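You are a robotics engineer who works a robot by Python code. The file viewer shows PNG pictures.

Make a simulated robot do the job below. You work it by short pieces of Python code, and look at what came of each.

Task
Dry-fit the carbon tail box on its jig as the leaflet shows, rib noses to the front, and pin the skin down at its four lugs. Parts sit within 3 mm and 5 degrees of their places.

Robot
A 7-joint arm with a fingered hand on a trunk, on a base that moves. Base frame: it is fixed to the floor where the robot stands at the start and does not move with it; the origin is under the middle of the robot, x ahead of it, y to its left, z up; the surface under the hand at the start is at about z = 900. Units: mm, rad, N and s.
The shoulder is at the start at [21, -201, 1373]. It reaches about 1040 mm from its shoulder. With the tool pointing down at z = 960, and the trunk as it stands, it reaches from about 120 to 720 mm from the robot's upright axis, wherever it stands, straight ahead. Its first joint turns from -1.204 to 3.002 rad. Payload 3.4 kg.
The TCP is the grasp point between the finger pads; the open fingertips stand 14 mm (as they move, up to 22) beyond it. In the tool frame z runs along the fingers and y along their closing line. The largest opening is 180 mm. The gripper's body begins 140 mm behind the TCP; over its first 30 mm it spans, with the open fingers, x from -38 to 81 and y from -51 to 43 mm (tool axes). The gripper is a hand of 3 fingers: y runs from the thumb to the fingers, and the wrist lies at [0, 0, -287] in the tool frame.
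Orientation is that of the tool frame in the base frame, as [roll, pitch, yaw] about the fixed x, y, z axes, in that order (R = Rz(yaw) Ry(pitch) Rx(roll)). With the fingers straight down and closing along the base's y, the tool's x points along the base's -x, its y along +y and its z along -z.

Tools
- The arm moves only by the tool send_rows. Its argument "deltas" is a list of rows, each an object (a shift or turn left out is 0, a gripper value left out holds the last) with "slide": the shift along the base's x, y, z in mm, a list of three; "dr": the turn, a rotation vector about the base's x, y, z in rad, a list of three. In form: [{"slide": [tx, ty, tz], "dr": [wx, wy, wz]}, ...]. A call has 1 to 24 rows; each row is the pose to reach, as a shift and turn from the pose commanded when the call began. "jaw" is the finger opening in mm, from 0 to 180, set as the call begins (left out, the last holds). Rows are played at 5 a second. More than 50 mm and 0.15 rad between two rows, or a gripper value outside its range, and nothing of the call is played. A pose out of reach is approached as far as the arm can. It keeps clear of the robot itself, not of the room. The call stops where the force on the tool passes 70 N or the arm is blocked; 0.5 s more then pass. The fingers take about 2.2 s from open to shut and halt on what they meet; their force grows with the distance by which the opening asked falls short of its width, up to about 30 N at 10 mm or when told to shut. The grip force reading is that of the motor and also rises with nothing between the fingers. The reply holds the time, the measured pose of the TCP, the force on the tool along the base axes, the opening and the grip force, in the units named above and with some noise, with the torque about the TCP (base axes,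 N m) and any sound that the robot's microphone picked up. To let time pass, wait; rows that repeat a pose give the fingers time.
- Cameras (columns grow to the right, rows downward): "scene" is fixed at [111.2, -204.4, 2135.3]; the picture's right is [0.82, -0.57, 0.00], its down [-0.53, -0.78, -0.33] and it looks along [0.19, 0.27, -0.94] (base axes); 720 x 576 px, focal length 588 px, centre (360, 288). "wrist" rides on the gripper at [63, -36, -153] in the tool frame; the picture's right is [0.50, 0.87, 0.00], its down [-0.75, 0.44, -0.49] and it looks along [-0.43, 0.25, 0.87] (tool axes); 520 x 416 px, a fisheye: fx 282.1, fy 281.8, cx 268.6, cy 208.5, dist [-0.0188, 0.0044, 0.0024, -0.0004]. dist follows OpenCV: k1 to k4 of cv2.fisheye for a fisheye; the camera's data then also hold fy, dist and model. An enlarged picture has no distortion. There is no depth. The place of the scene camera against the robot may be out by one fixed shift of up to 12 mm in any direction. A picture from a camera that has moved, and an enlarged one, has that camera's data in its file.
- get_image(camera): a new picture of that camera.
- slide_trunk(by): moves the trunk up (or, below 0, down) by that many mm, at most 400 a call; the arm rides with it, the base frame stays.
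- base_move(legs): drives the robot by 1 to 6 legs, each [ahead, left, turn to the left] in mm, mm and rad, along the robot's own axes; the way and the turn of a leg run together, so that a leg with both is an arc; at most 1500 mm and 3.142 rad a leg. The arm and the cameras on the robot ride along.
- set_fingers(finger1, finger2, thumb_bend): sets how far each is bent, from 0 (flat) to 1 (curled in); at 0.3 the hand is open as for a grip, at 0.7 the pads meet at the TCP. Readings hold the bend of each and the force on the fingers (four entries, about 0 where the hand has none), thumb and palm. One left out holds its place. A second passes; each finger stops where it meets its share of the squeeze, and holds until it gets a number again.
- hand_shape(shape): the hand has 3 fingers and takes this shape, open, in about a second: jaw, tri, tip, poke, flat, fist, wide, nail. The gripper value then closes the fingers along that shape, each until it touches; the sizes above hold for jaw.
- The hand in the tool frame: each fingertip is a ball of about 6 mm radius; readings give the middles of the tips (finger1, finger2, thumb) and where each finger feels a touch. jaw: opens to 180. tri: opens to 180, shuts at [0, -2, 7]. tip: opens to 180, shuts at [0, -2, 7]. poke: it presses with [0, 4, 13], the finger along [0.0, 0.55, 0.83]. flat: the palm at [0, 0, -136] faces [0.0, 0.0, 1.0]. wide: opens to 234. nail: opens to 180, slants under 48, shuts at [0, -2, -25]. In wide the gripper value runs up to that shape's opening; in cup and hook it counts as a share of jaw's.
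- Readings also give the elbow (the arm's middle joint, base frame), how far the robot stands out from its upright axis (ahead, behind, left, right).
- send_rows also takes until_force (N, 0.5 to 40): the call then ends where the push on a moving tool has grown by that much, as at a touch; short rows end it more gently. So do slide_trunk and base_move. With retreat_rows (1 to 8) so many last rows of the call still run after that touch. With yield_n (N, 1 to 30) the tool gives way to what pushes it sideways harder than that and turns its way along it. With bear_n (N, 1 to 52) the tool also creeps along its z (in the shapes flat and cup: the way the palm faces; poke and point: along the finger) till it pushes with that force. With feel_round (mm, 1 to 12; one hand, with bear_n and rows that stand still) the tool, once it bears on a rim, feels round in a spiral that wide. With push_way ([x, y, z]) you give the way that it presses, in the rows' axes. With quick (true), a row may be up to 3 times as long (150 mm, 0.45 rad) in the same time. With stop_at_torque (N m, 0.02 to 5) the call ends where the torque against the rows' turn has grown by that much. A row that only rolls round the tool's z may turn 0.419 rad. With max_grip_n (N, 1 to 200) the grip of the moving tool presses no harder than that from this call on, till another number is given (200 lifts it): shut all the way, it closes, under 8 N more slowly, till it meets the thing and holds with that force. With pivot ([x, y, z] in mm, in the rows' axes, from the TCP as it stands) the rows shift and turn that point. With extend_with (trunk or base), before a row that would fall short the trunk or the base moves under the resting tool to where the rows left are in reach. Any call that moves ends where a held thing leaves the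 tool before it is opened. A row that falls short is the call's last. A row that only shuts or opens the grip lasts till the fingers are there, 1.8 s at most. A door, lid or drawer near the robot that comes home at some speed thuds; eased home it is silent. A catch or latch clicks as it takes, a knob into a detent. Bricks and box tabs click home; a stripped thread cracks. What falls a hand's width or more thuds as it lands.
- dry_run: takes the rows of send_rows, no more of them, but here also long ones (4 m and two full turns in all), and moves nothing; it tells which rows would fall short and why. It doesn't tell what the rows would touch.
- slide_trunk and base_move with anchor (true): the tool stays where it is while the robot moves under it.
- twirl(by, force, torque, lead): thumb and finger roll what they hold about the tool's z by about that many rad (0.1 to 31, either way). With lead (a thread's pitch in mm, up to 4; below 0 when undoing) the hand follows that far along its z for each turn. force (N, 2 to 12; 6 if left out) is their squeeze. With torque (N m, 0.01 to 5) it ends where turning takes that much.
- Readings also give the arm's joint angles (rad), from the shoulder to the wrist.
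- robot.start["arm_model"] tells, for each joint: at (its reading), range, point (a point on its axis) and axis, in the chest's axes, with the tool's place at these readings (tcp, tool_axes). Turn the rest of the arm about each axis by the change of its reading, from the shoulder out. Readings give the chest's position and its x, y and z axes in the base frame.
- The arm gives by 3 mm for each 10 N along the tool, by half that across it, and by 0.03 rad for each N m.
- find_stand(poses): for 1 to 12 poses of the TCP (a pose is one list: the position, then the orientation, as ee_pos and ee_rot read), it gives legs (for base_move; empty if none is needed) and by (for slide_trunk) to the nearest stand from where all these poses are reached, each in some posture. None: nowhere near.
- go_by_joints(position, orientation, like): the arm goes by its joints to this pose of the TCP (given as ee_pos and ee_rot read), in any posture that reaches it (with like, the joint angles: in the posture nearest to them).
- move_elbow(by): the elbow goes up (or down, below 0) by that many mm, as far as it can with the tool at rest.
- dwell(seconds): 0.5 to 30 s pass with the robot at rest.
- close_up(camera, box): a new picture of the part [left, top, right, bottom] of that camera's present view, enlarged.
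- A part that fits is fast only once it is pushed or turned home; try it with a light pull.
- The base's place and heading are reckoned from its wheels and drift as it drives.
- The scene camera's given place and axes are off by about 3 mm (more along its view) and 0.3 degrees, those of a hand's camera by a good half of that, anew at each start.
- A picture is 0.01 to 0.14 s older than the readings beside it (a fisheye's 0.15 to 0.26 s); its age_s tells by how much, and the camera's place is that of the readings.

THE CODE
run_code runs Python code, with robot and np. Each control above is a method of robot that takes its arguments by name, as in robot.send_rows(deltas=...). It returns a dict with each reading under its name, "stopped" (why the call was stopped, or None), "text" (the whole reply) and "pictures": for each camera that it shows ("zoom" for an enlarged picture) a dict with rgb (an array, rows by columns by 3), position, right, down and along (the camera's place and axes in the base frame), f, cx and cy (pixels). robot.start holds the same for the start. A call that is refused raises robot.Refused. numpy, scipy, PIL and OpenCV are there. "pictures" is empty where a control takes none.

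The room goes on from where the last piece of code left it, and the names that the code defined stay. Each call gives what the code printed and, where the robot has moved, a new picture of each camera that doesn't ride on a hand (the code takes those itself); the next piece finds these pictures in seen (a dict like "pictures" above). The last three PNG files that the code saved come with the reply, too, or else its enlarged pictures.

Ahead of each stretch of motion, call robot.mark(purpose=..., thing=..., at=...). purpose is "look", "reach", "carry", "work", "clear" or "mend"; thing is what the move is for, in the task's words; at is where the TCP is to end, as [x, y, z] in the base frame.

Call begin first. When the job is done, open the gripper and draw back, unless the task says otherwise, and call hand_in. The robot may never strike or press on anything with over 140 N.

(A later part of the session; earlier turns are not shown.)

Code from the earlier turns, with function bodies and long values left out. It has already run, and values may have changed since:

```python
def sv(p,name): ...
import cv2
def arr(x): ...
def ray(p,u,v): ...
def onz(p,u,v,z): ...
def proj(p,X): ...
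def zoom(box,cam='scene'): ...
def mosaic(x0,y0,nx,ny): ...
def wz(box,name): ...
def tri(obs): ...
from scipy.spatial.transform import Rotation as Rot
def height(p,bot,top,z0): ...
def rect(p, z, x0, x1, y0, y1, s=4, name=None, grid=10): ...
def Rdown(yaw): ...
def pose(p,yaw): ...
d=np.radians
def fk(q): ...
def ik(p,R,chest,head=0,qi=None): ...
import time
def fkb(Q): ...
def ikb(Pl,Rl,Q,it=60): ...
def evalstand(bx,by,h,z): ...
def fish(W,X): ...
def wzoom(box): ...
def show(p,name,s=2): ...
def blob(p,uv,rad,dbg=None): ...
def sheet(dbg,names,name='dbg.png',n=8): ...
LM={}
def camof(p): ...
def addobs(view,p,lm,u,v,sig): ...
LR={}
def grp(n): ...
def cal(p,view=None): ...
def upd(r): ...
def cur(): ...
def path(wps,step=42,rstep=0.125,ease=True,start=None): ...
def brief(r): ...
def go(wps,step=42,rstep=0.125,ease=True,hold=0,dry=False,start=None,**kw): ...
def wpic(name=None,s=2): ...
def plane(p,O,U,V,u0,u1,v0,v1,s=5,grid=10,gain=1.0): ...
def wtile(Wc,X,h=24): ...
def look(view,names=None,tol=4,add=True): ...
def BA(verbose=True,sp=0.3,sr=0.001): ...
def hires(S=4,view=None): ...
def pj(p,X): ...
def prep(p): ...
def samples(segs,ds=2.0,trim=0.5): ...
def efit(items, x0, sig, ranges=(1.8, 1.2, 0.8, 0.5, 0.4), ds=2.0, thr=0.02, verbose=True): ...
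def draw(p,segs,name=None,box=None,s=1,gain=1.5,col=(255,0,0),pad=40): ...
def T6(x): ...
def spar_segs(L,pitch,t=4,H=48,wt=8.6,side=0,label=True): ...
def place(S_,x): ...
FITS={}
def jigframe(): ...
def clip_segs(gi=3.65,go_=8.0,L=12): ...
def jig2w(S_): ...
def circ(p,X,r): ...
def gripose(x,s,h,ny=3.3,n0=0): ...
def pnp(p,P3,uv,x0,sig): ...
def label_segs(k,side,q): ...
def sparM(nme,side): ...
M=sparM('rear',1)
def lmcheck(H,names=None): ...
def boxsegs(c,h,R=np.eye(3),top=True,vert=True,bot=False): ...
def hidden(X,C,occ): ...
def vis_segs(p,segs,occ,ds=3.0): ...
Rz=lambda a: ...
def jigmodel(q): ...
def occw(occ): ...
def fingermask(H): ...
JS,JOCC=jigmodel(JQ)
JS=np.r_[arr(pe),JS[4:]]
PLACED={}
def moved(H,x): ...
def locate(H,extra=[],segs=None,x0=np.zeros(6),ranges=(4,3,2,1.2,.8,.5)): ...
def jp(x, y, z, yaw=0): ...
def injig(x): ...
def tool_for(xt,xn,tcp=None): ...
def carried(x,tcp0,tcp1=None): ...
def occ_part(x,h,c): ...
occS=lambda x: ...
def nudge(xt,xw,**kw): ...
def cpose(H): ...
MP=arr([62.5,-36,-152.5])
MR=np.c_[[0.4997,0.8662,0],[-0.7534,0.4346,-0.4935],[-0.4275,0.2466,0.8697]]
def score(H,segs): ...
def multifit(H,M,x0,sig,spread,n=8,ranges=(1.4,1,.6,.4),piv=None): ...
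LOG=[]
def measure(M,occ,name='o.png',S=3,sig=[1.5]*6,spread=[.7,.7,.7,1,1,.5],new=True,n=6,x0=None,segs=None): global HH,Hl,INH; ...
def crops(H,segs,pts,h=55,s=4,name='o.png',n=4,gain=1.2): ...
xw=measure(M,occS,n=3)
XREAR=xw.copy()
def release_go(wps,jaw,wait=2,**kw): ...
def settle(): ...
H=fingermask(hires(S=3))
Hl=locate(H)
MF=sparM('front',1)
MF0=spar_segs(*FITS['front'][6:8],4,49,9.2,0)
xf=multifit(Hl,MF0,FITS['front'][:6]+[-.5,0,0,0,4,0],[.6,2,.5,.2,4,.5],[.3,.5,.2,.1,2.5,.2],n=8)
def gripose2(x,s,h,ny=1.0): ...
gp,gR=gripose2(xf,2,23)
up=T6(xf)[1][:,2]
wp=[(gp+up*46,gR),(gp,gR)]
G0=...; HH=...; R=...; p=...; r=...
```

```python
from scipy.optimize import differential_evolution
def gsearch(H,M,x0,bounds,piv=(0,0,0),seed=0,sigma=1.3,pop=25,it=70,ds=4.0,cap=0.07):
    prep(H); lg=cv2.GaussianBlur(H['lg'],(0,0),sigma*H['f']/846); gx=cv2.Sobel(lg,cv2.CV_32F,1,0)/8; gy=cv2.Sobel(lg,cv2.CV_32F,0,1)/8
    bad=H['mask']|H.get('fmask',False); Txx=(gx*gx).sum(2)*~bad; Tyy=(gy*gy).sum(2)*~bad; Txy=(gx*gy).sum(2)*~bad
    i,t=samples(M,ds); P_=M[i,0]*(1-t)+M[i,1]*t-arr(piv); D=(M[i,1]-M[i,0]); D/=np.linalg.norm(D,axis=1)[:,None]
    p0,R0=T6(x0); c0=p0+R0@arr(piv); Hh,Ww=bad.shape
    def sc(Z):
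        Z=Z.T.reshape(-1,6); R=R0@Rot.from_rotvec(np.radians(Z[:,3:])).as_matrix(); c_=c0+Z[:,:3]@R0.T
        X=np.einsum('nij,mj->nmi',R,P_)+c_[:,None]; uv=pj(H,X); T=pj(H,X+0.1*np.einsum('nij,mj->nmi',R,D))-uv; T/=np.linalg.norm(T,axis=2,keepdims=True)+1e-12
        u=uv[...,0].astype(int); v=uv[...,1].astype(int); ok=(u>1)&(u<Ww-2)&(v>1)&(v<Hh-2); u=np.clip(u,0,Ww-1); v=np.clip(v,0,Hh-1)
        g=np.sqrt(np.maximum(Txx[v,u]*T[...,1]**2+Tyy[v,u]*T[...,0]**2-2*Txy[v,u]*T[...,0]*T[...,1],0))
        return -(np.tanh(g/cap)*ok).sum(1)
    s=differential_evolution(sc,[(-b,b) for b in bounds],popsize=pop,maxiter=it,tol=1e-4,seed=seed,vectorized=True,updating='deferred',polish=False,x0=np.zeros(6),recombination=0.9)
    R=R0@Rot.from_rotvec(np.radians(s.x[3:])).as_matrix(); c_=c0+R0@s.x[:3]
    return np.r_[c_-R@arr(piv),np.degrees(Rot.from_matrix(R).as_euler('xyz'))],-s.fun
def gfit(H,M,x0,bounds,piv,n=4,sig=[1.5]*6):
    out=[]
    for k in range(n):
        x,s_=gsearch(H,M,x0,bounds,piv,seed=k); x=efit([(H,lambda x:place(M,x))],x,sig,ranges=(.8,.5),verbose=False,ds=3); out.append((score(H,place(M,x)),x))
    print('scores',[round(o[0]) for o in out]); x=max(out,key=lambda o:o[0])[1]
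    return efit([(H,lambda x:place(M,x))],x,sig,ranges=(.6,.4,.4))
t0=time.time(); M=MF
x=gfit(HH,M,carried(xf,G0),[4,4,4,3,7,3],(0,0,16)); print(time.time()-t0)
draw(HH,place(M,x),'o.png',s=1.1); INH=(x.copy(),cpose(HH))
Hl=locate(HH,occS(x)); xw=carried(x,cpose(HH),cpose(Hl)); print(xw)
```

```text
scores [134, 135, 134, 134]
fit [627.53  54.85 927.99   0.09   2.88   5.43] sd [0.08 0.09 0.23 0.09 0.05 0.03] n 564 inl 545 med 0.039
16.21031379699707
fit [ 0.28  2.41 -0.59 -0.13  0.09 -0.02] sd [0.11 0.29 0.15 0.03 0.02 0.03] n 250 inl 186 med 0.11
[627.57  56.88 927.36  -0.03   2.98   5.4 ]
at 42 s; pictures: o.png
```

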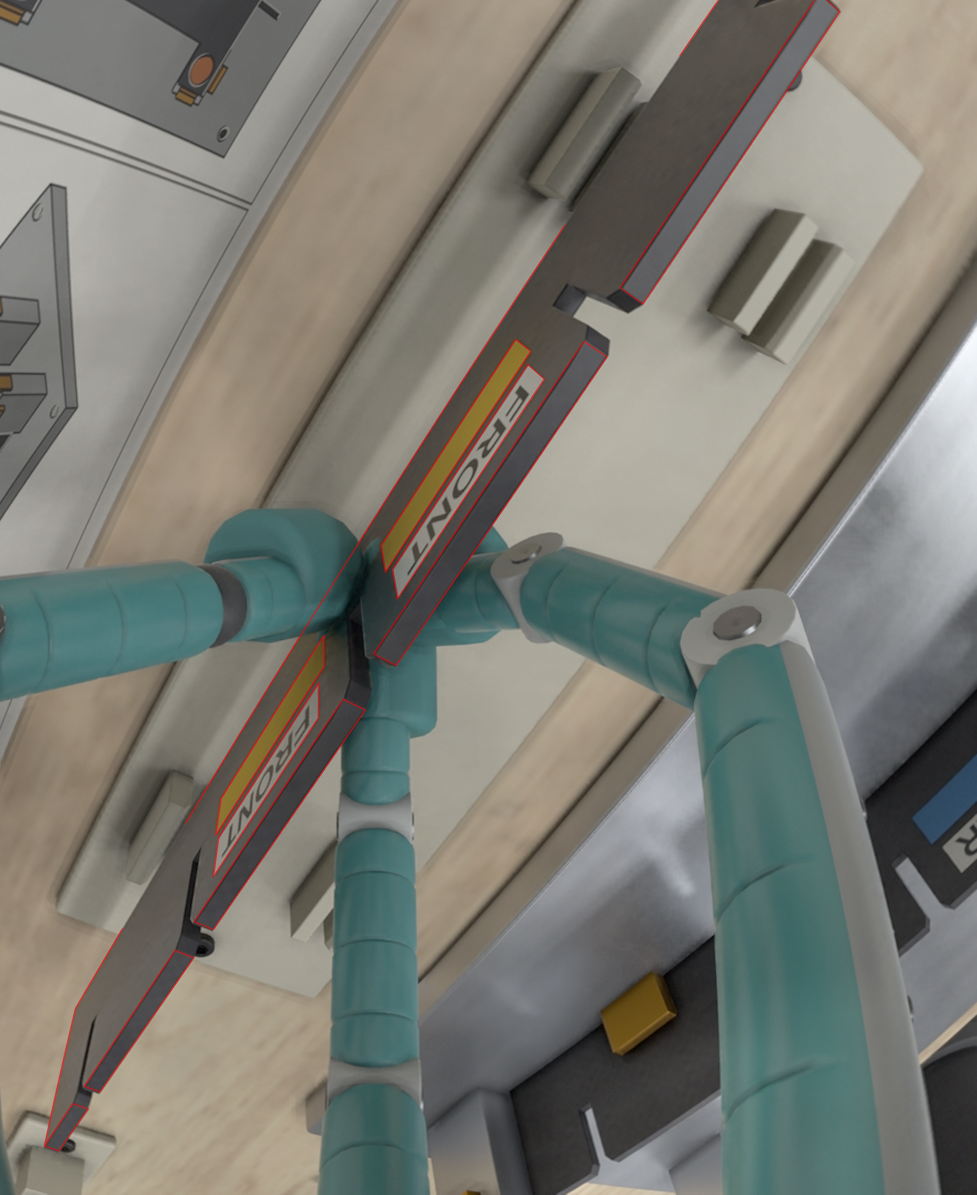

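```python
def measure(M,occ,name='o.png',S=3,sig=[1.5]*6,new=True,segs=None,piv=(0,0,16),wide=False,bounds=[3,3,3,4,4,3]):
    global INH,HH,Hl
    if new: HH=fingermask(hires(S=S))
    x0=carried(INH[0],INH[1],cpose(HH))
    x=efit([(HH,lambda x:place(M,x))],x0,sig,ranges=(1.2,.8,.5,.4),verbose=False); s_=score(HH,place(M,x))
    if wide or np.abs(x-x0).max()>0.4:
        x2=gfit(HH,M,x0,bounds,piv,n=2)
        if score(HH,place(M,x2))>s_: x=x2; s_=score(HH,place(M,x))
    print('score',round(s_),'slip',x-x0)
    INH=(x.copy(),cpose(HH))
    # start the jig fit from the arm's own reading
    p,R=cur(); Rc=R@MR; lx0=np.r_[p+BIAS+R@MP-HH['position'],0,0,0]
    Hl=locate(HH,occ(x),segs=segs,x0=lx0,ranges=(2.5,1.8,1.2,.8,.5)); xw=carried(x,cpose(HH),cpose(Hl))
    P_,R_=cpose(Hl); Rt=R_@MR.T; tl=P_-Rt@MP; LOG.append((p,tl))
    print('seen tcp - read tcp',tl-p,np.degrees(Rot.from_matrix(Rt@R.T).as_rotvec()))
    print('IN JIG',injig(xw))
    if name: draw(Hl,np.r_[Hl['vis'],place(M,xw)],name,s=3.0/S,gain=1.3)
    return xw
BIAS=arr([0.4,-0.3,-0.5])
tp,tR=tool_for(jp(0.1,0.05,4,0),xw); p,R=cur(); print(tp)
wp=[(np.r_[p[:2]+[-6,0],tp[2]],R),(np.r_[(p*.72+tp*.28)[:2],tp[2]+18],Rot.from_rotvec(.35*Rot.from_matrix(tR@R.T).as_rotvec()).as_matrix()@R),(np.r_[(p*.15+tp*.85)[:2],tp[2]+18],tR),(tp+[3,0,9],tR),(tp,tR)]
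go(wp,step=32,dry=True)
r=go(wp,step=32); settle()
xw=measure(M,occS)
```

```text
[336.6   26.97 988.51]
13 every row is in reach
fingertips at the last pose, as now bent (base frame): [[332.0, 25.0, 983.0], [331.0, 28.0, 984.0], [342.0, 27.0, 984.0]]
t 45.5 pos [335.8  26.  987.7] yaw 96.46 z-axis*1e3 [-43.19  -5.9 ] F [0.2, -0.2, -0.7] M [-0.03, 0.01, -0.01] open 5.2 grip 30.2 stopped None
    finger forces: [0.0, 38.6, 0.0, 0.0, 31.2, 0.0]
    fingertips: [[1.1, 3.9, 6.2], [-2.0, 3.6, 5.5], [-0.3, -7.2, 6.1]]
    touch: [-, [-0.6, 1.7, 7.4], [0.9, -4.1, 5.9]]
    joint angles: [-1.131, 0.265, 1.354, 2.311, -1.932, 1.82, 0.504]
    joints allow a turn about the tool's z of: [2.618, -3.491]
t 46.0 pos [335.9  26.1 987.7] yaw 96.46 z-axis*1e3 [-43.19  -5.9 ] F [0.3, -0.5, -1.5] M [0.02, 0.01, 0.02] open 5.2 grip 30.7 stopped None
    mean force: [-0.2, -0.35, -0.97]
    finger forces: [0.1, 38.5, 0.1, 0.1, 31.3, 0.0]
    fingertips: [[1.1, 3.9, 6.2], [-2.0, 3.6, 5.5], [-0.3, -7.2, 6.1]]
    touch: [-, [-0.2, 2.5, 7.2], [-0.1, -3.9, 6.3]]
    joint angles: [-1.131, 0.265, 1.354, 2.311, -1.932, 1.82, 0.504]
scores [125, 125]
fit [338.14  23.5  966.53   0.91   0.2    4.93] sd [0.05 0.08 0.19 0.08 0.05 0.03] n 565 inl 517 med 0.041
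score 125 slip [ 0.31  0.43 -0.19  0.81 -0.15 -1.08]
fit [ 1.54  0.35 -0.23 -0.07  0.45 -0.01] sd [0.18 0.17 0.12 0.04 0.04 0.02] n 405 inl 272 med 0.141
seen tcp - read tcp [ 1.73 -0.51  0.96] [-0.26  0.29  0.1 ]
IN JIG [ 0.94 -1.87  3.86  0.88  0.65 -0.95]
at 46 s; pictures: scene, o.png
```

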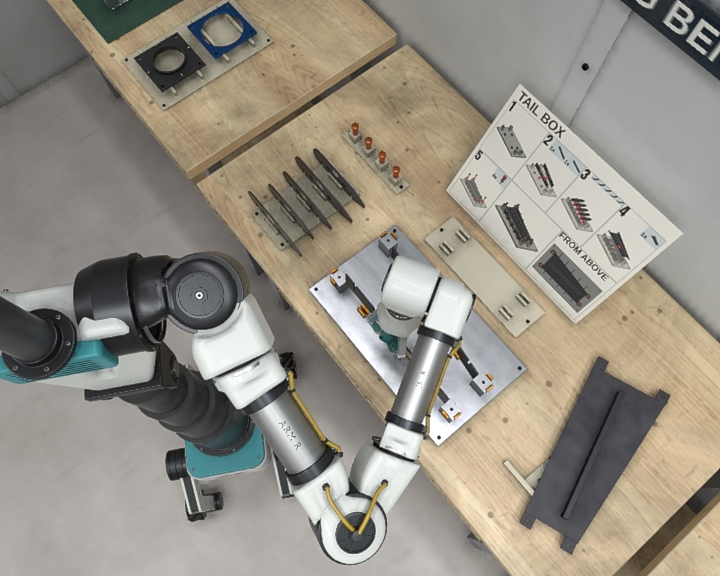

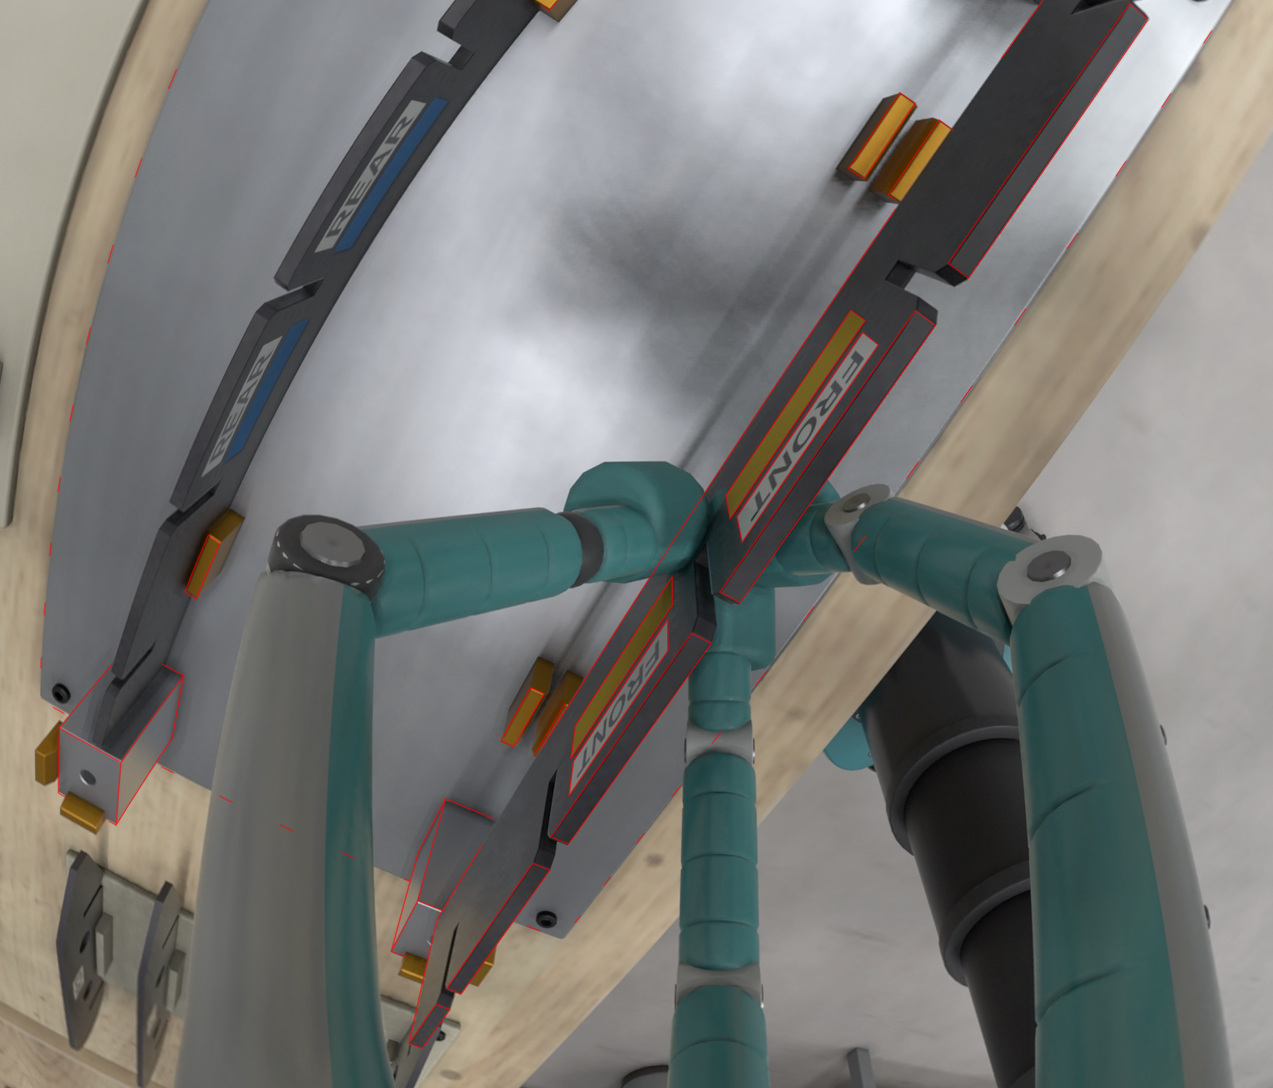

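```python
import re
def efit(items,x0,sig,ranges=(1.8,1.2,0.8,0.5,0.4),ds=2.0,thr=0.02,verbose=True,extra=None,se=0.25):
    x0=arr(x0); x=x0.copy(); sig=arr(sig); SM=[samples(fn(x),ds) for p,fn in items]
    def pts(k,x,dt=0):
        p,fn=items[k]; S_=fn(x); i,t=SM[k]; X=S_[i,0]*(1-t-dt)+S_[i,1]*(t+dt); return pj(p,X),X
    for rg in ranges:
        M=[]
        for k,(p,fn) in enumerate(items):
            prep(p); uv,X=pts(k,x); T=pts(k,x,1e-3)[0]-uv; T/=np.linalg.norm(T,axis=1)[:,None]+1e-12; N=np.c_[-T[:,1],T[:,0]]
            sc=p['f']/np.linalg.norm(X-p['position'],axis=1); K=np.maximum(rg*sc,2.0); o=np.linspace(-1,1,41)[None]*(K[:,None]+1.5)
            def smp(o):
                Q=uv[:,None,None]+N[:,None,None]*o[...,None,None]+T[:,None,None]*np.arange(-2,3)[None,None,:,None]-0.5
                Q=Q.astype(np.float32).reshape(len(uv),-1,2)
                return cv2.remap(p['lg'],Q[...,0].copy(),Q[...,1].copy(),cv2.INTER_LINEAR,borderMode=cv2.BORDER_REPLICATE).reshape(len(uv),41,5,3).mean(2)
            g=np.linalg.norm(smp(o+.7)-smp(o-.7),axis=2)/1.4
            pk=np.zeros_like(g,bool); pk[:,1:-1]=(g[:,1:-1]>=g[:,:-2])&(g[:,1:-1]>=g[:,2:])
            j=np.argmax(np.where(pk,np.minimum(g,0.12)*np.exp(-0.5*(o/K[:,None])**2)+1e-3*g,0),1); n_=np.arange(len(j)); jj=np.clip(j,1,39)
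            den=g[n_,jj-1]-2*g[n_,jj]+g[n_,jj+1]; off=o[n_,jj]+0.5*(g[n_,jj-1]-g[n_,jj+1])/np.where(np.abs(den)<1e-9,-1,den)*(o[:,1]-o[:,0])
            Hh,Ww=p['mask'].shape; ins=(uv[:,0]>8)&(uv[:,0]<Ww-8)&(uv[:,1]>8)&(uv[:,1]<Hh-8)
            ii=np.clip(uv[:,1].astype(int),0,Hh-1),np.clip(uv[:,0].astype(int),0,Ww-1)
            ok=ins&(j>0)&(g[n_,jj]>thr)&~p['mask'][ii]
            if 'fmask' in p: ok&=~p['fmask'][ii]
            M.append((uv+N*off[:,None],N,sc,ok))
        def res(x): return np.concatenate([(((pts(k,x)[0]-m[0])*m[1]).sum(1)/m[2])[m[3]] for k,m in enumerate(M)]+([extra(x)] if extra else []))
        ne=len(extra(x)) if extra else 0
        for it in range(5):
            e=res(x); w=1/np.sqrt(1+(e/(rg*(0.6 if it<2 else 0.3)))**2)**(1 if it<2 else 2)/se
            if ne: w[-ne:]=1/np.sqrt(1+(e[-ne:]/0.3)**2)/0.08
            Jm=np.array([(res(x+sig*1e-3*np.eye(len(x))[i])-e)/1e-3 for i in range(len(x))]).T
            A_=np.r_[Jm*w[:,None],np.eye(len(x))]; x=x+sig*np.linalg.lstsq(A_,-np.r_[e*w,(x-x0)/sig],rcond=None)[0]
    e=res(x); sd=sig*np.sqrt(np.diag(np.linalg.inv(A_.T@A_)))
    if verbose: print('fit',x,'sd',sd,'n',len(e),'inl',int((np.abs(e)<.25).sum()),'med',np.median(np.abs(e)).round(3),e[-ne:] if ne else '')
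    return x
def findlm(H,oc,tol=2.5):
    out=[]; Hh,Ww=H['mask'].shape
    for n,X in LM.items():
        if n not in LR or n in SKIP: continue
        th=np.linspace(0,6.28,10); C=X+1.5*LR[n]*np.c_[np.cos(th),np.sin(th),0*th]+[0,0,.5]; uv=pj(H,C)
        if ((C-H['position'])@H['along']).min()<20 or uv.min()<3 or uv[:,0].max()>Ww-3 or uv[:,1].max()>Hh-3: continue
        ii=uv[:,1].astype(int),uv[:,0].astype(int); el=(H['position'][2]-X[2])/np.linalg.norm(X-H['position'])
        if el<0.45 or H['mask'][ii].any() or ('fmask' in H and H['fmask'][ii].any()) or hidden(C,H['position'],oc).any(): continue
        s=8;E=LR[n]*3.2; q=dict(rgb=plane(H,X,[1,0,0],[0,1,0],-E,E,-E,E,s,grid=0)); b_=blob(q,(E*s,E*s),LR[n]*s*1.05)
        if b_ and 0.82<b_[2]<1.3 and b_[3]>15:
            dd=np.array([b_[0]/s-E,E-b_[1]/s,0])
            if np.linalg.norm(dd)<tol: out.append((n,X,pj(H,X+dd),(0.5 if n[0] in 'kh' else 1)*np.linalg.norm(X-H['position'])/H['f']*min(1,280/np.linalg.norm(X-H['position']))))
    return out
SKIP={'k14','k4'}
def locate(H,extra=[],segs=None,x0=np.zeros(6),ranges=(4,3,2,1.2,.8,.5),verbose=True):
    Sw=jig2w(JS) if segs is None else segs; oc=occw(JOCC)+list(extra)+[o for v in PLACED.values() for o in v[1]]
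    prep(H); Sv=vis_segs(H,Sw,oc)(Sw); C=H['position']
    tf=lambda X,x:(X-C-x[:3])@Rot.from_rotvec(np.radians(x[3:6])).as_matrix()+C
    x=efit([(H,lambda x:tf(Sv,x))],x0,[2,2,2,.3,.3,.3],ranges=ranges,ds=2,verbose=False)
    L_=findlm(moved(H,x),oc); ex=None
    if L_:
        XL=arr([l[1] for l in L_]); UL=arr([l[2] for l in L_]); WL=arr([l[3] for l in L_])[:,None]
        ex=lambda x:((pj(H,tf(XL,x))-UL)*WL).ravel()
    if verbose: print([l[0] for l in L_])
    x=efit([(H,lambda x:tf(Sv,x))],x,[2,2,2,.3,.3,.3],ranges=(.8,.6,.5),ds=2,extra=ex,se=0.35,verbose=verbose)
    q=moved(H,x); q['vis']=Sv; q['dx']=x; return q
xw=measure(M,occS,new=False,name=None)
MRr=sparM('rear',-1); vf=vis_segs(Hl,place(MRr,XREAR),occw(JOCC))
xr=efit([(Hl,lambda x:vf(place(MRr,x)))],XREAR,[.5,1,.3,.1,2,.2]); print(injig(xr))
crops(Hl,np.r_[Hl['vis'],place(M,xw)],[jig2w(arr(q)) for q in [(0,-97,-35),(0,97,-35),(124,97,-35),(0,165,0),(0,161,-50),(135,165,-5),(135,161,-45),(177,203,-50)]])
```

```text
score 125 slip [-0.    0.01 -0.01  0.01 -0.   -0.  ]
['sRL', 'sFL', 'hRL', 'k15']
fit [ 0.09  0.55  0.28 -0.12  0.06 -0.04] sd [0.2  0.22 0.19 0.05 0.04 0.02] n 417 inl 286 med 0.146 [-0.1  -0.03  0.02 -0.03 -0.02 -0.05  0.01  0.08]
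seen tcp - read tcp [ 1.34 -0.42  1.08] [-0.31 -0.1   0.06]
IN JIG [ 0.7  -1.77  3.98  0.8   0.27 -0.99]
fit [446.77  37.04 913.67  -0.12   0.26  -2.11] sd [0.05 0.09 0.18 0.07 0.05 0.02] n 555 inl 494 med 0.041 
[110.18   0.35 -49.1   -0.12   0.26  -7.99]
at 46 s; pictures: o.png
```

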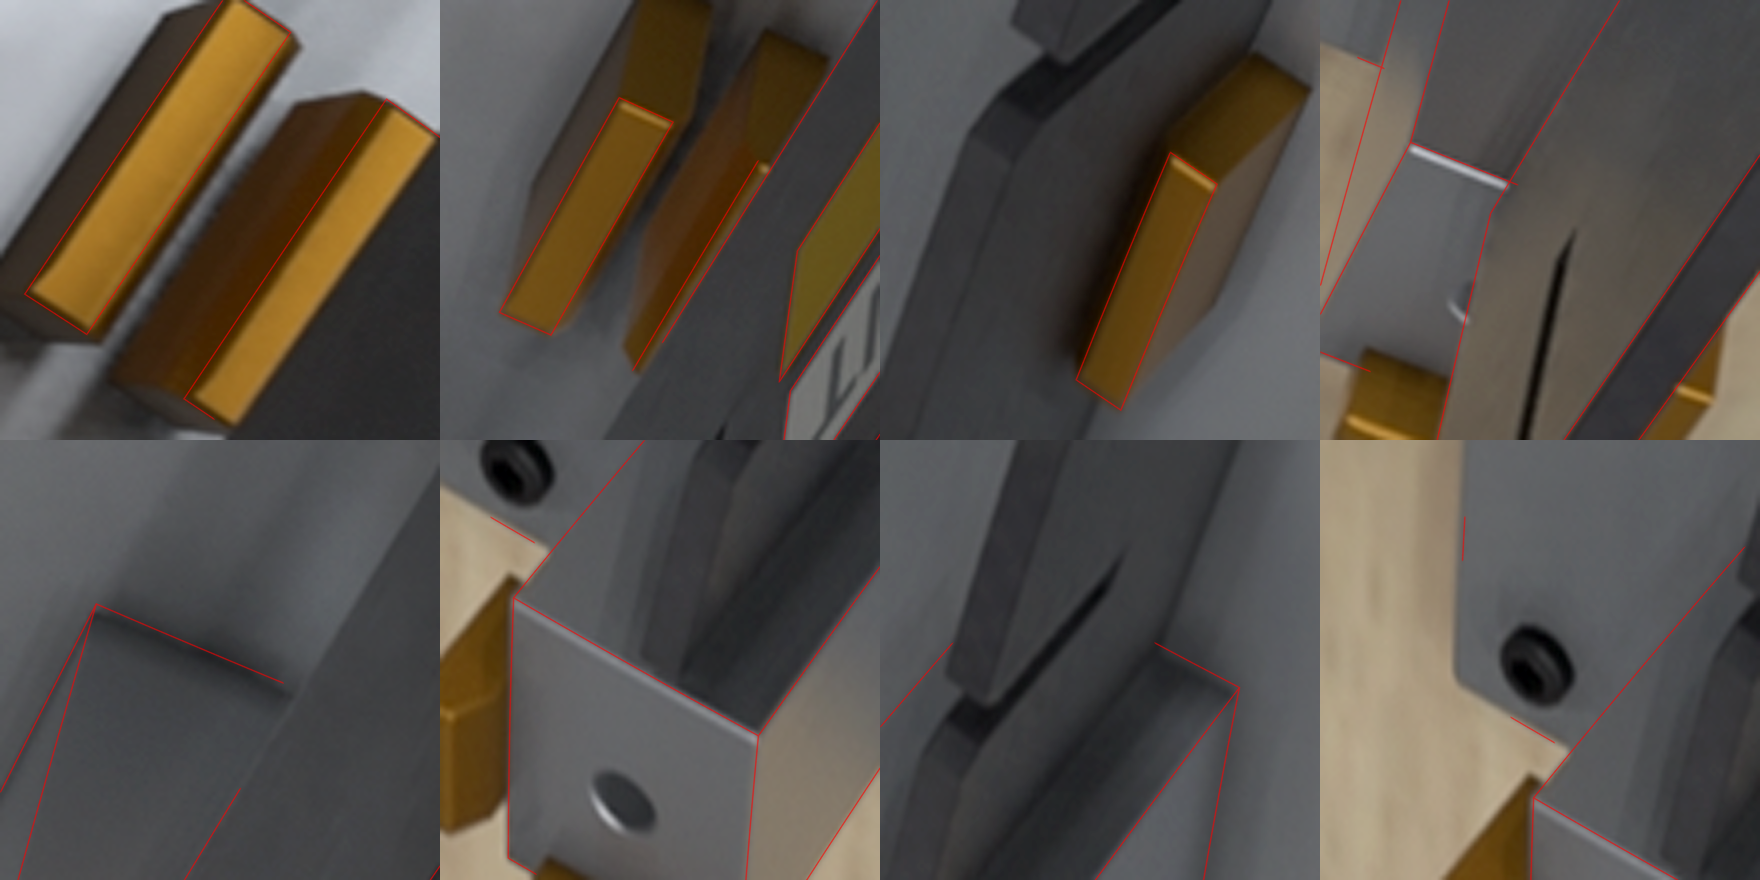

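```python
XREAR=xr.copy(); PLACED['rear']=(place(MRr,xr),occS(xr))
r=nudge(jp(0.0,0.15,2.0,0),xw,step=3); settle()
xw=measure(M,occS,name=None)
```

```text
delta [-1.06  2.08 -2.03]
t 46.9 pos [335.3  27.4 986.6] yaw 97.12 z-axis*1e3 [-35.55 -18.56] F [0.5, -0.5, -1.3] M [-0.02, 0.01, 0.01] open 5.2 grip 30.3 stopped None
    finger forces: [0.1, 38.6, 0.0, 0.0, 31.3, 0.1]
    fingertips: [[1.1, 3.9, 6.2], [-2.0, 3.6, 5.5], [-0.3, -7.2, 6.1]]
    touch: [-, [-1.3, 1.3, 6.9], [0.1, -4.0, 5.2]]
    joint angles: [-1.133, 0.267, 1.342, 2.325, -1.95, 1.82, 0.51]
    joints allow a turn about the tool's z of: [2.618, -3.491]
t 47.4 pos [335.   27.6 986.5] yaw 97.12 z-axis*1e3 [-35.55 -18.56] F [-0.3, 0.3, -0.6] M [0.01, 0.03, 0.01] open 5.1 grip 30.1 stopped None
    mean force: [0.13, 0.06, -1.07]
    finger forces: [0.0, 38.7, 0.0, 0.0, 31.1, 0.0]
    fingertips: [[1.4, 2.4, 6.5], [-2.0, 3.6, 5.5], [-0.3, -7.2, 6.1]]
    touch: [-, [-1.1, 1.9, 7.3], [0.4, -3.5, 6.1]]
    joint angles: [-1.133, 0.267, 1.342, 2.325, -1.95, 1.82, 0.511]
score 125 slip [ 0.    0.05 -0.02  0.21 -0.01 -0.02]
['sRL', 'sFL', 'hRL', 'k15']
fit [-0.14 -0.42  0.59 -0.25  0.09 -0.05] sd [0.19 0.2  0.17 0.04 0.04 0.02] n 401 inl 275 med 0.15 [-0.09 -0.02  0.02 -0.05 -0.02 -0.05  0.02  0.11]
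seen tcp - read tcp [ 0.61 -0.5   0.19] [-0.39 -0.09 -0.01]
IN JIG [-0.62 -0.44  1.9   0.19 -0.09 -0.38]
at 47 s; pictures: scene, 421_zoom.png, 422_zoom.png, 423_zoom.png
```

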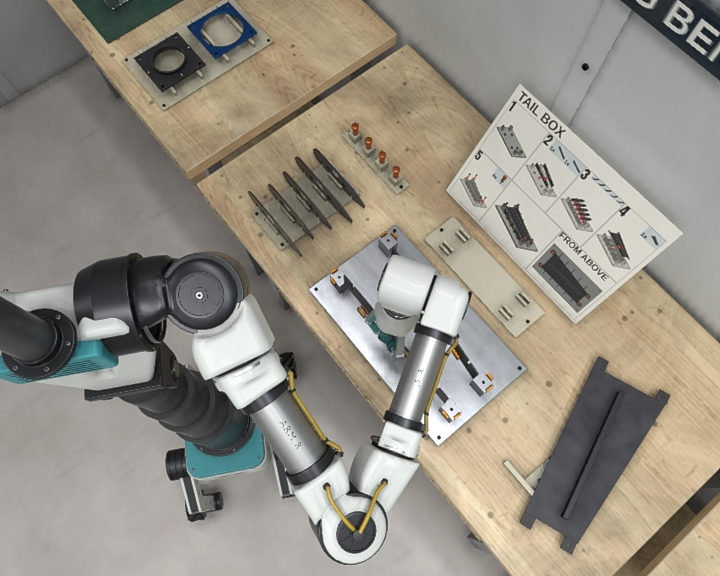

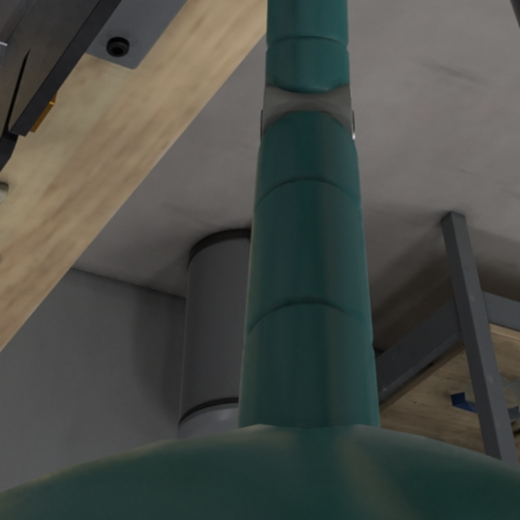

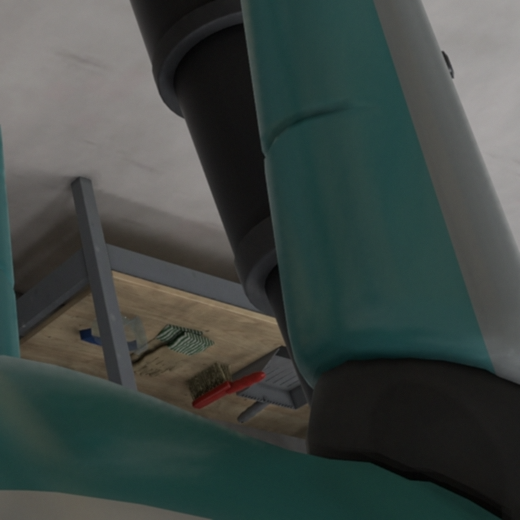

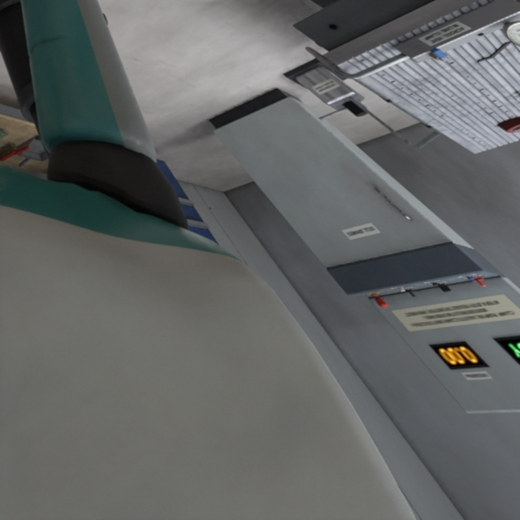

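```python
w1=tool_for(jp(-0.1,0.15,0.8,0),xw); w2=tool_for(jp(-0.1,0.15,-12,0),xw)
r=go([w1,w2],step=3.5,until_force=3); settle()
xw=measure(M,occS,name=None); q=injig(xw)
if abs(q[3])<1.0 and abs(q[0])<1.2 and abs(q[5])<0.6 and r['stopped'] is None:
    r=nudge(jp(0.0,0.15,-52,0),xw,step=4,until_force=5); settle()
    xw=measure(M,occS)
else: draw(Hl,np.r_[Hl['vis'],place(M,xw)],'o.png')
```

```text
t 49.0 pos [336.5  29.9 974.1] yaw 97.7 z-axis*1e3 [-36.62 -17.07] F [-1.4, -0.5, -1.0] M [0.05, 0.02, 0.0] open 4.9 grip 30.0 stopped None
    finger forces: [0.0, 0.1, 0.0, 0.0, 29.2, 0.0]
    fingertips: [[1.3, 4.0, 6.1], [-1.9, 4.3, 5.1], [-0.3, -7.2, 6.1]]
    touch: [-, -, [-0.8, -4.1, 5.7]]
    joint angles: [-1.124, 0.262, 1.306, 2.313, -1.979, 1.796, 0.494]
    joints allow a turn about the tool's z of: [2.618, -3.491]
t 49.5 pos [336.5  30.  973.9] yaw 97.7 z-axis*1e3 [-36.62 -17.07] F [0.3, -0.5, -0.8] M [0.0, 0.0, -0.02] open 4.9 grip 30.3 stopped None
    mean force: [-0.3, -0.09, -0.95]
    finger forces: [0.0, 0.1, 0.1, 0.1, 29.2, 0.0]
    fingertips: [[1.3, 4.0, 6.1], [-1.9, 4.3, 5.1], [-0.3, -7.2, 6.1]]
    touch: [-, -, [-0.2, -3.8, 6.1]]
    joint angles: [-1.124, 0.262, 1.306, 2.313, -1.981, 1.796, 0.494]
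scores [124, 124]
fit [337.32  28.11 952.11   4.87   0.22   6.37] sd [0.06 0.09 0.2  0.09 0.05 0.03] n 568 inl 532 med 0.041 
score 125 slip [-0.18  1.   -0.3   4.37  0.28  0.43]
['sRL', 'sFL', 'hRL', 'k15']
fit [ 0.04 -0.05 -0.9  -0.17 -0.04  0.06] sd [0.19 0.2  0.18 0.05 0.04 0.02] n 379 inl 262 med 0.143 [-0.08 -0.02  0.02 -0.06 -0.02 -0.05  0.03  0.12]
seen tcp - read tcp [ 0.05 -1.38 -0.55] [-0.36 -0.14 -0.08]
IN JIG [  0.41   2.04 -11.74   4.7    0.2    0.55]
at 49 s; pictures: scene, o.png
```

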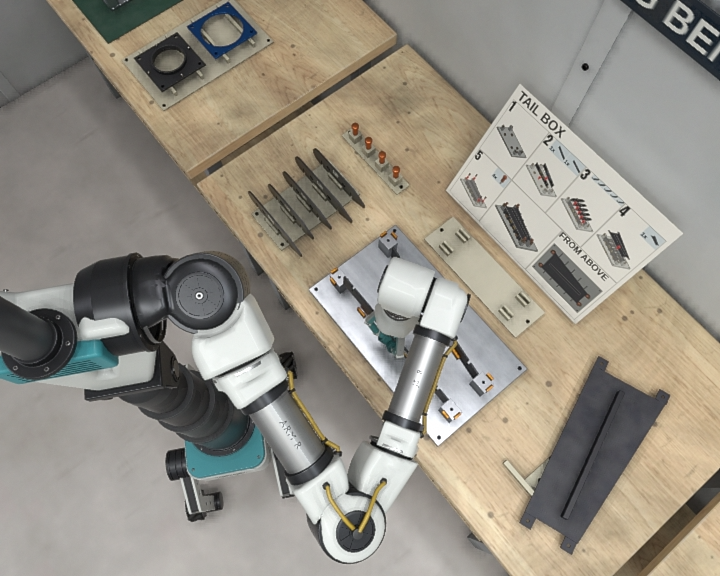

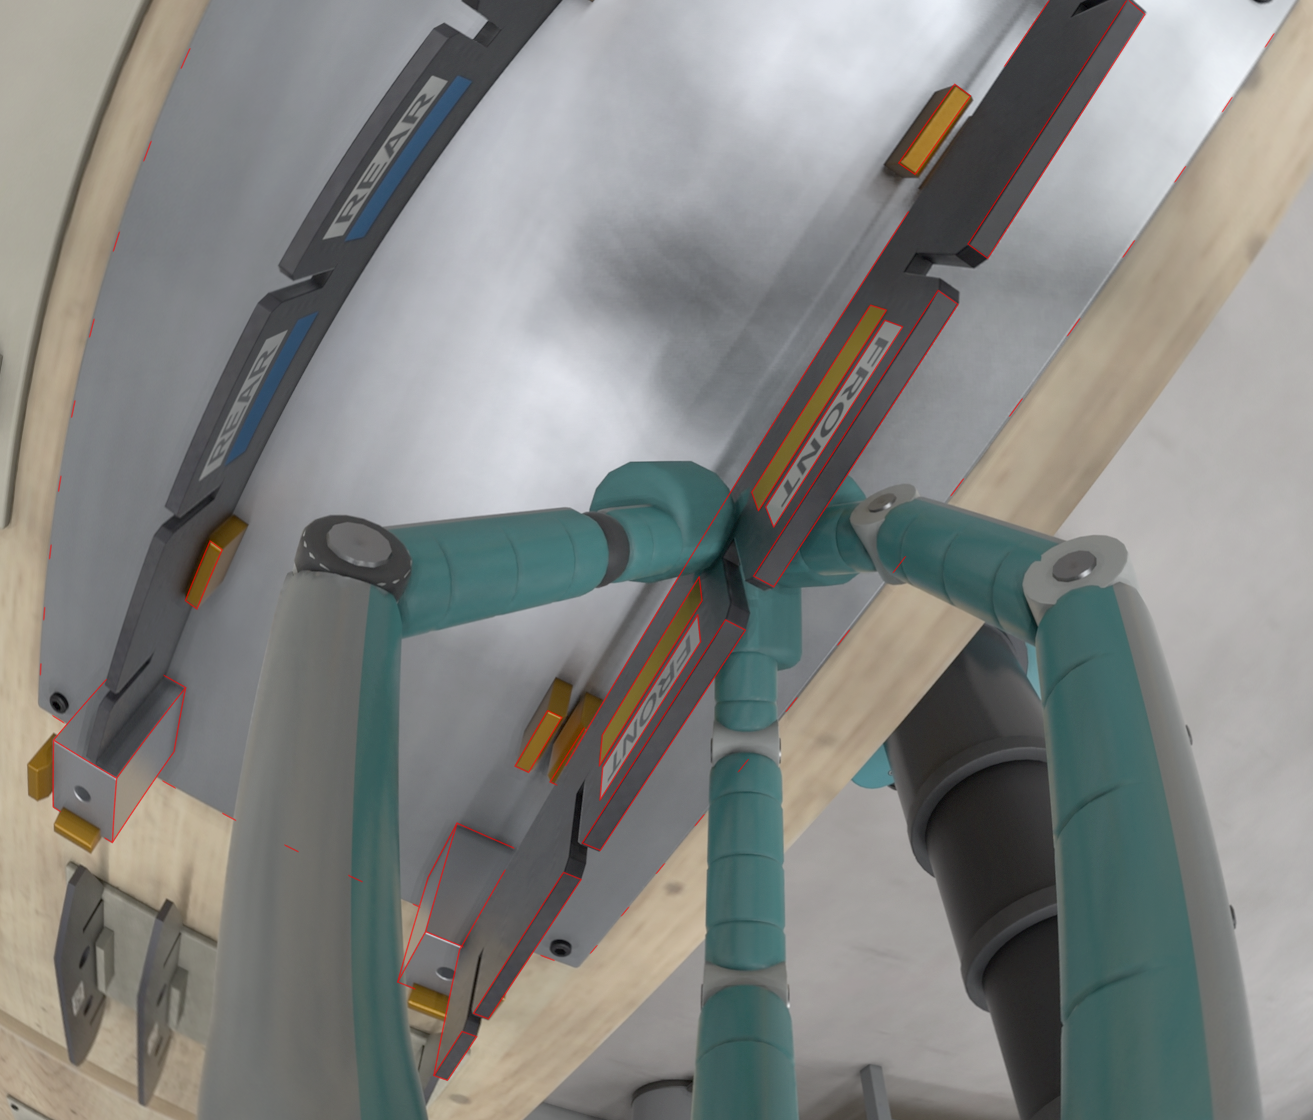

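```python
robot.mark(purpose='mend',thing='front spar',at=[336,29,972])
w1=tool_for(jp(0.1,-0.5,-4,0)+[0,0,0,2.0,0,0],xw); w2=tool_for(jp(0.0,-0.5,-6.5,0)+[0,0,0,1.0,0,0],xw); w3=tool_for(jp(0,-0.3,-13,0),xw)
go([w1,w2,w3],step=3.5,rstep=.02,dry=True)
r=go([w1,w2,w3],step=3.5,rstep=.02,until_force=4); settle()
xw=measure(M,occS)
```

```text
8 every row is in reach
fingertips at the last pose, as now bent (base frame): [[331.0, 27.0, 966.0], [331.0, 30.0, 966.0], [342.0, 29.0, 965.0]]
t 51.4 pos [334.8  29.4 972.4] yaw 97.06 z-axis*1e3 [ -22.68 -103.47] F [0.1, 0.1, -0.6] M [0.0, 0.01, 0.0] open 4.9 grip 29.9 stopped None
    finger forces: [0.0, 0.0, 0.1, 0.1, 29.2, 0.1]
    fingertips: [[1.3, 4.0, 6.1], [-1.9, 4.3, 5.1], [-0.3, -7.2, 6.1]]
    touch: [-, -, [-0.6, -4.1, 6.3]]
    joint angles: [-1.129, 0.311, 1.267, 2.353, -2.049, 1.84, 0.585]
    joints allow a turn about the tool's z of: [2.443, -3.491]
t 51.9 pos [335.3  29.4 972.1] yaw 97.06 z-axis*1e3 [ -22.68 -103.47] F [-0.2, 0.3, 0.2] M [-0.02, 0.02, 0.01] open 4.9 grip 30.0 stopped None
    mean force: [-0.17, 0.46, -0.83]
    finger forces: [0.1, 0.0, 0.1, 0.0, 29.3, 0.0]
    fingertips: [[1.3, 4.0, 6.1], [-1.9, 4.3, 5.1], [-0.3, -7.2, 6.1]]
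    touch: [-, -, [-0.2, -3.6, 5.8]]
    joint angles: [-1.127, 0.311, 1.267, 2.353, -2.049, 1.838, 0.585]
scores [127, 127]
fit [336.75  26.13 951.19  -3.03  -0.1    5.99] sd [0.05 0.07 0.18 0.09 0.05 0.03] n 566 inl 535 med 0.041 
score 127 slip [ 0.07 -0.53  0.19 -2.9  -0.03 -0.13]
['sRL', 'sFL', 'hRL', 'k15']
fit [ 0.06 -1.14 -0.83 -0.17  0.01 -0.09] sd [0.17 0.22 0.2  0.05 0.03 0.02] n 362 inl 252 med 0.156 [-0.09 -0.03  0.03 -0.05 -0.01 -0.05  0.03  0.07]
seen tcp - read tcp [ 0.31 -1.28  0.1 ] [-0.33 -0.09 -0.02]
IN JIG [ -0.47  -0.84 -12.5   -3.2   -0.07   0.02]
at 52 s; pictures: scene, o.png
```

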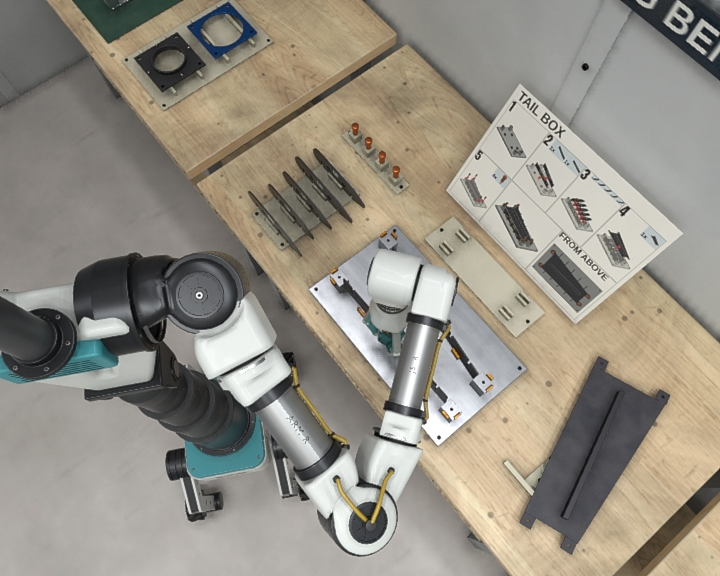

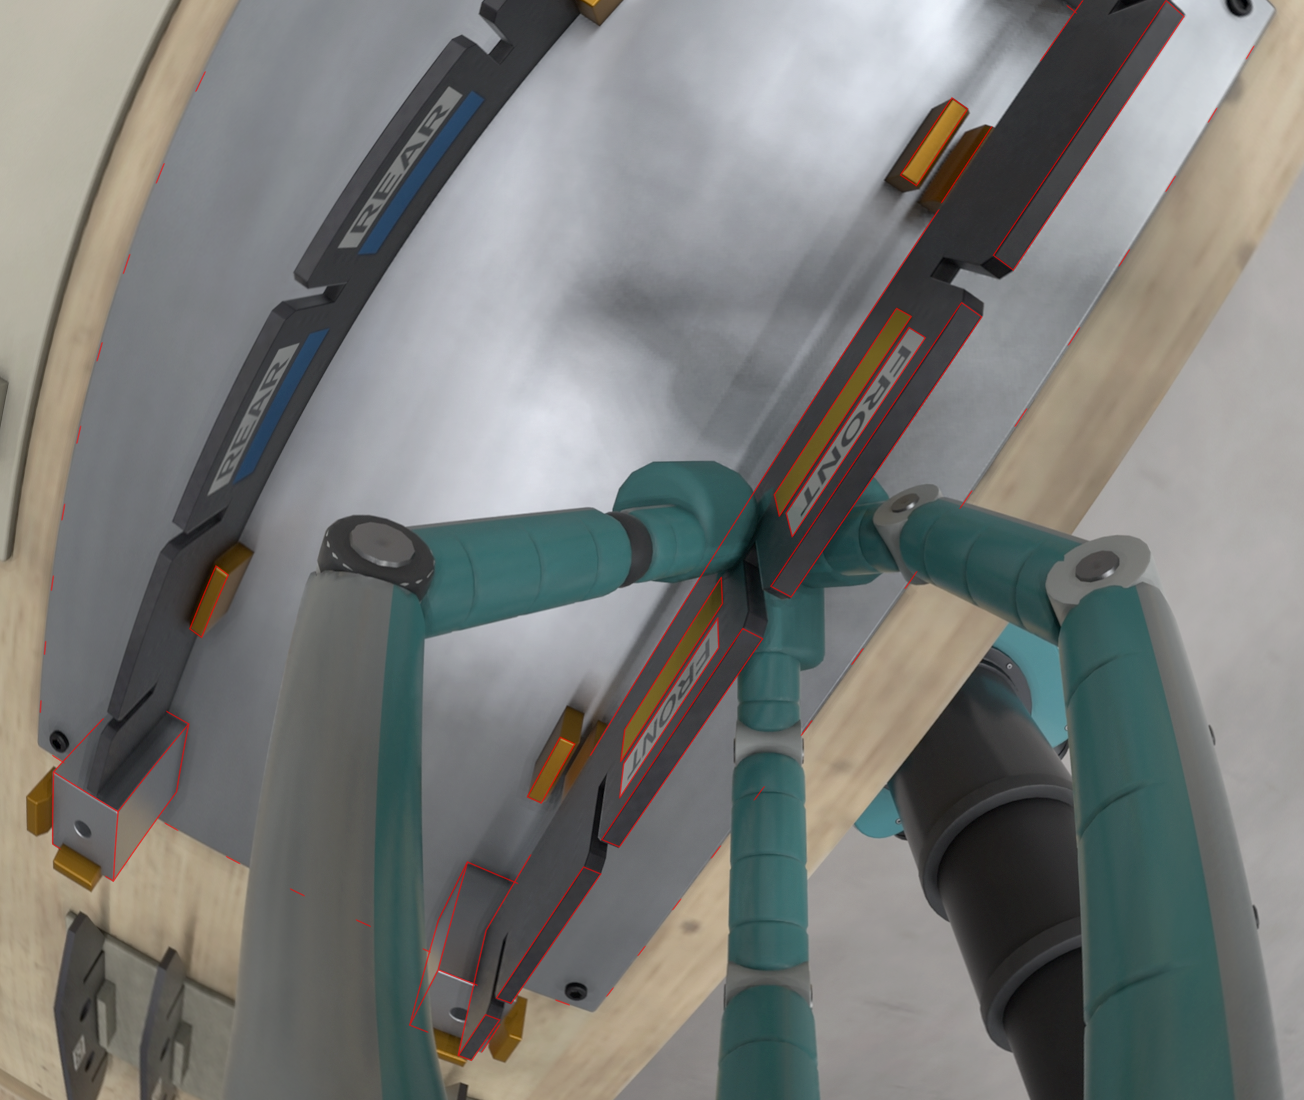

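```python
robot.mark(purpose='carry',thing='front spar',at=[336,28,934])
w1=tool_for(jp(-0.1,-0.1,-17,0),xw); w2=tool_for(jp(-0.1,-0.1,-28,0),xw); w3=tool_for(jp(-0.1,0,-52,0),xw)
r=go([w1,w2,w3],step=4,rstep=.02,until_force=5); settle()
xw=measure(M,occS)
```

```text
t 54.7 pos [335.1  28.5 947.5] yaw 97.07 z-axis*1e3 [-27.85 -47.8 ] F [-1.0, 0.2, -0.6] M [-0.02, -0.01, 0.02] open 4.9 grip 30.1 stopped stopped in row 11: the force on the tool changed by as much as was asked; the commanded pose now lies on the row's line, as far along as the tool got
    finger forces: [0.1, 0.0, 0.1, 0.1, 29.5, 0.0]
    fingertips: [[1.3, 4.0, 6.1], [-1.9, 4.3, 5.1], [-0.3, -7.2, 6.1]]
    touch: [-, -, [0.6, -4.4, 5.7]]
    joint angles: [-1.112, 0.255, 1.229, 2.302, -2.066, 1.759, 0.504]
    joints allow a turn about the tool's z of: [2.618, -3.491]
    stopped in row 11: the force on the tool changed by as much as was asked; the commanded pose now lies on the row's line, as far along as the tool got
t 55.2 pos [334.7  28.4 948. ] yaw 97.12 z-axis*1e3 [-27.81 -47.83] F [0.1, -0.3, -1.6] M [0.03, -0.06, -0.03] open 4.9 grip 30.2 stopped None
    mean force: [0.54, 0.39, -1.09]
    finger forces: [0.1, 0.0, 0.1, 0.0, 30.0, 0.0]
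    fingertips: [[1.3, 4.0, 6.1], [-2.0, 2.9, 4.5], [-0.3, -7.2, 6.1]]
    touch: [-, -, [0.1, -3.6, 5.7]]
    joint angles: [-1.114, 0.253, 1.23, 2.304, -2.066, 1.759, 0.504]
scores [123, 123]
fit [336.94  26.3  925.05  -1.39  -0.28   5.84] sd [0.05 0.07 0.19 0.08 0.05 0.02] n 569 inl 524 med 0.039 
score 123 slip [ 0.   -0.49  0.18 -1.62 -0.01 -0.09]
['sRL', 'sFL', 'hRL', 'k15']
fit [ 0.74 -0.95  0.48 -0.23  0.1  -0.07] sd [0.15 0.18 0.18 0.04 0.03 0.02] n 363 inl 264 med 0.133 [-0.07 -0.01  0.02 -0.05 -0.02 -0.06 -0.    0.08]
seen tcp - read tcp [ 1.6  -0.85 -0.67] [-0.31 -0.13  0.  ]
IN JIG [  0.14  -0.73 -37.36  -1.6   -0.16  -0.1 ]
at 55 s; pictures: scene, o.png
```

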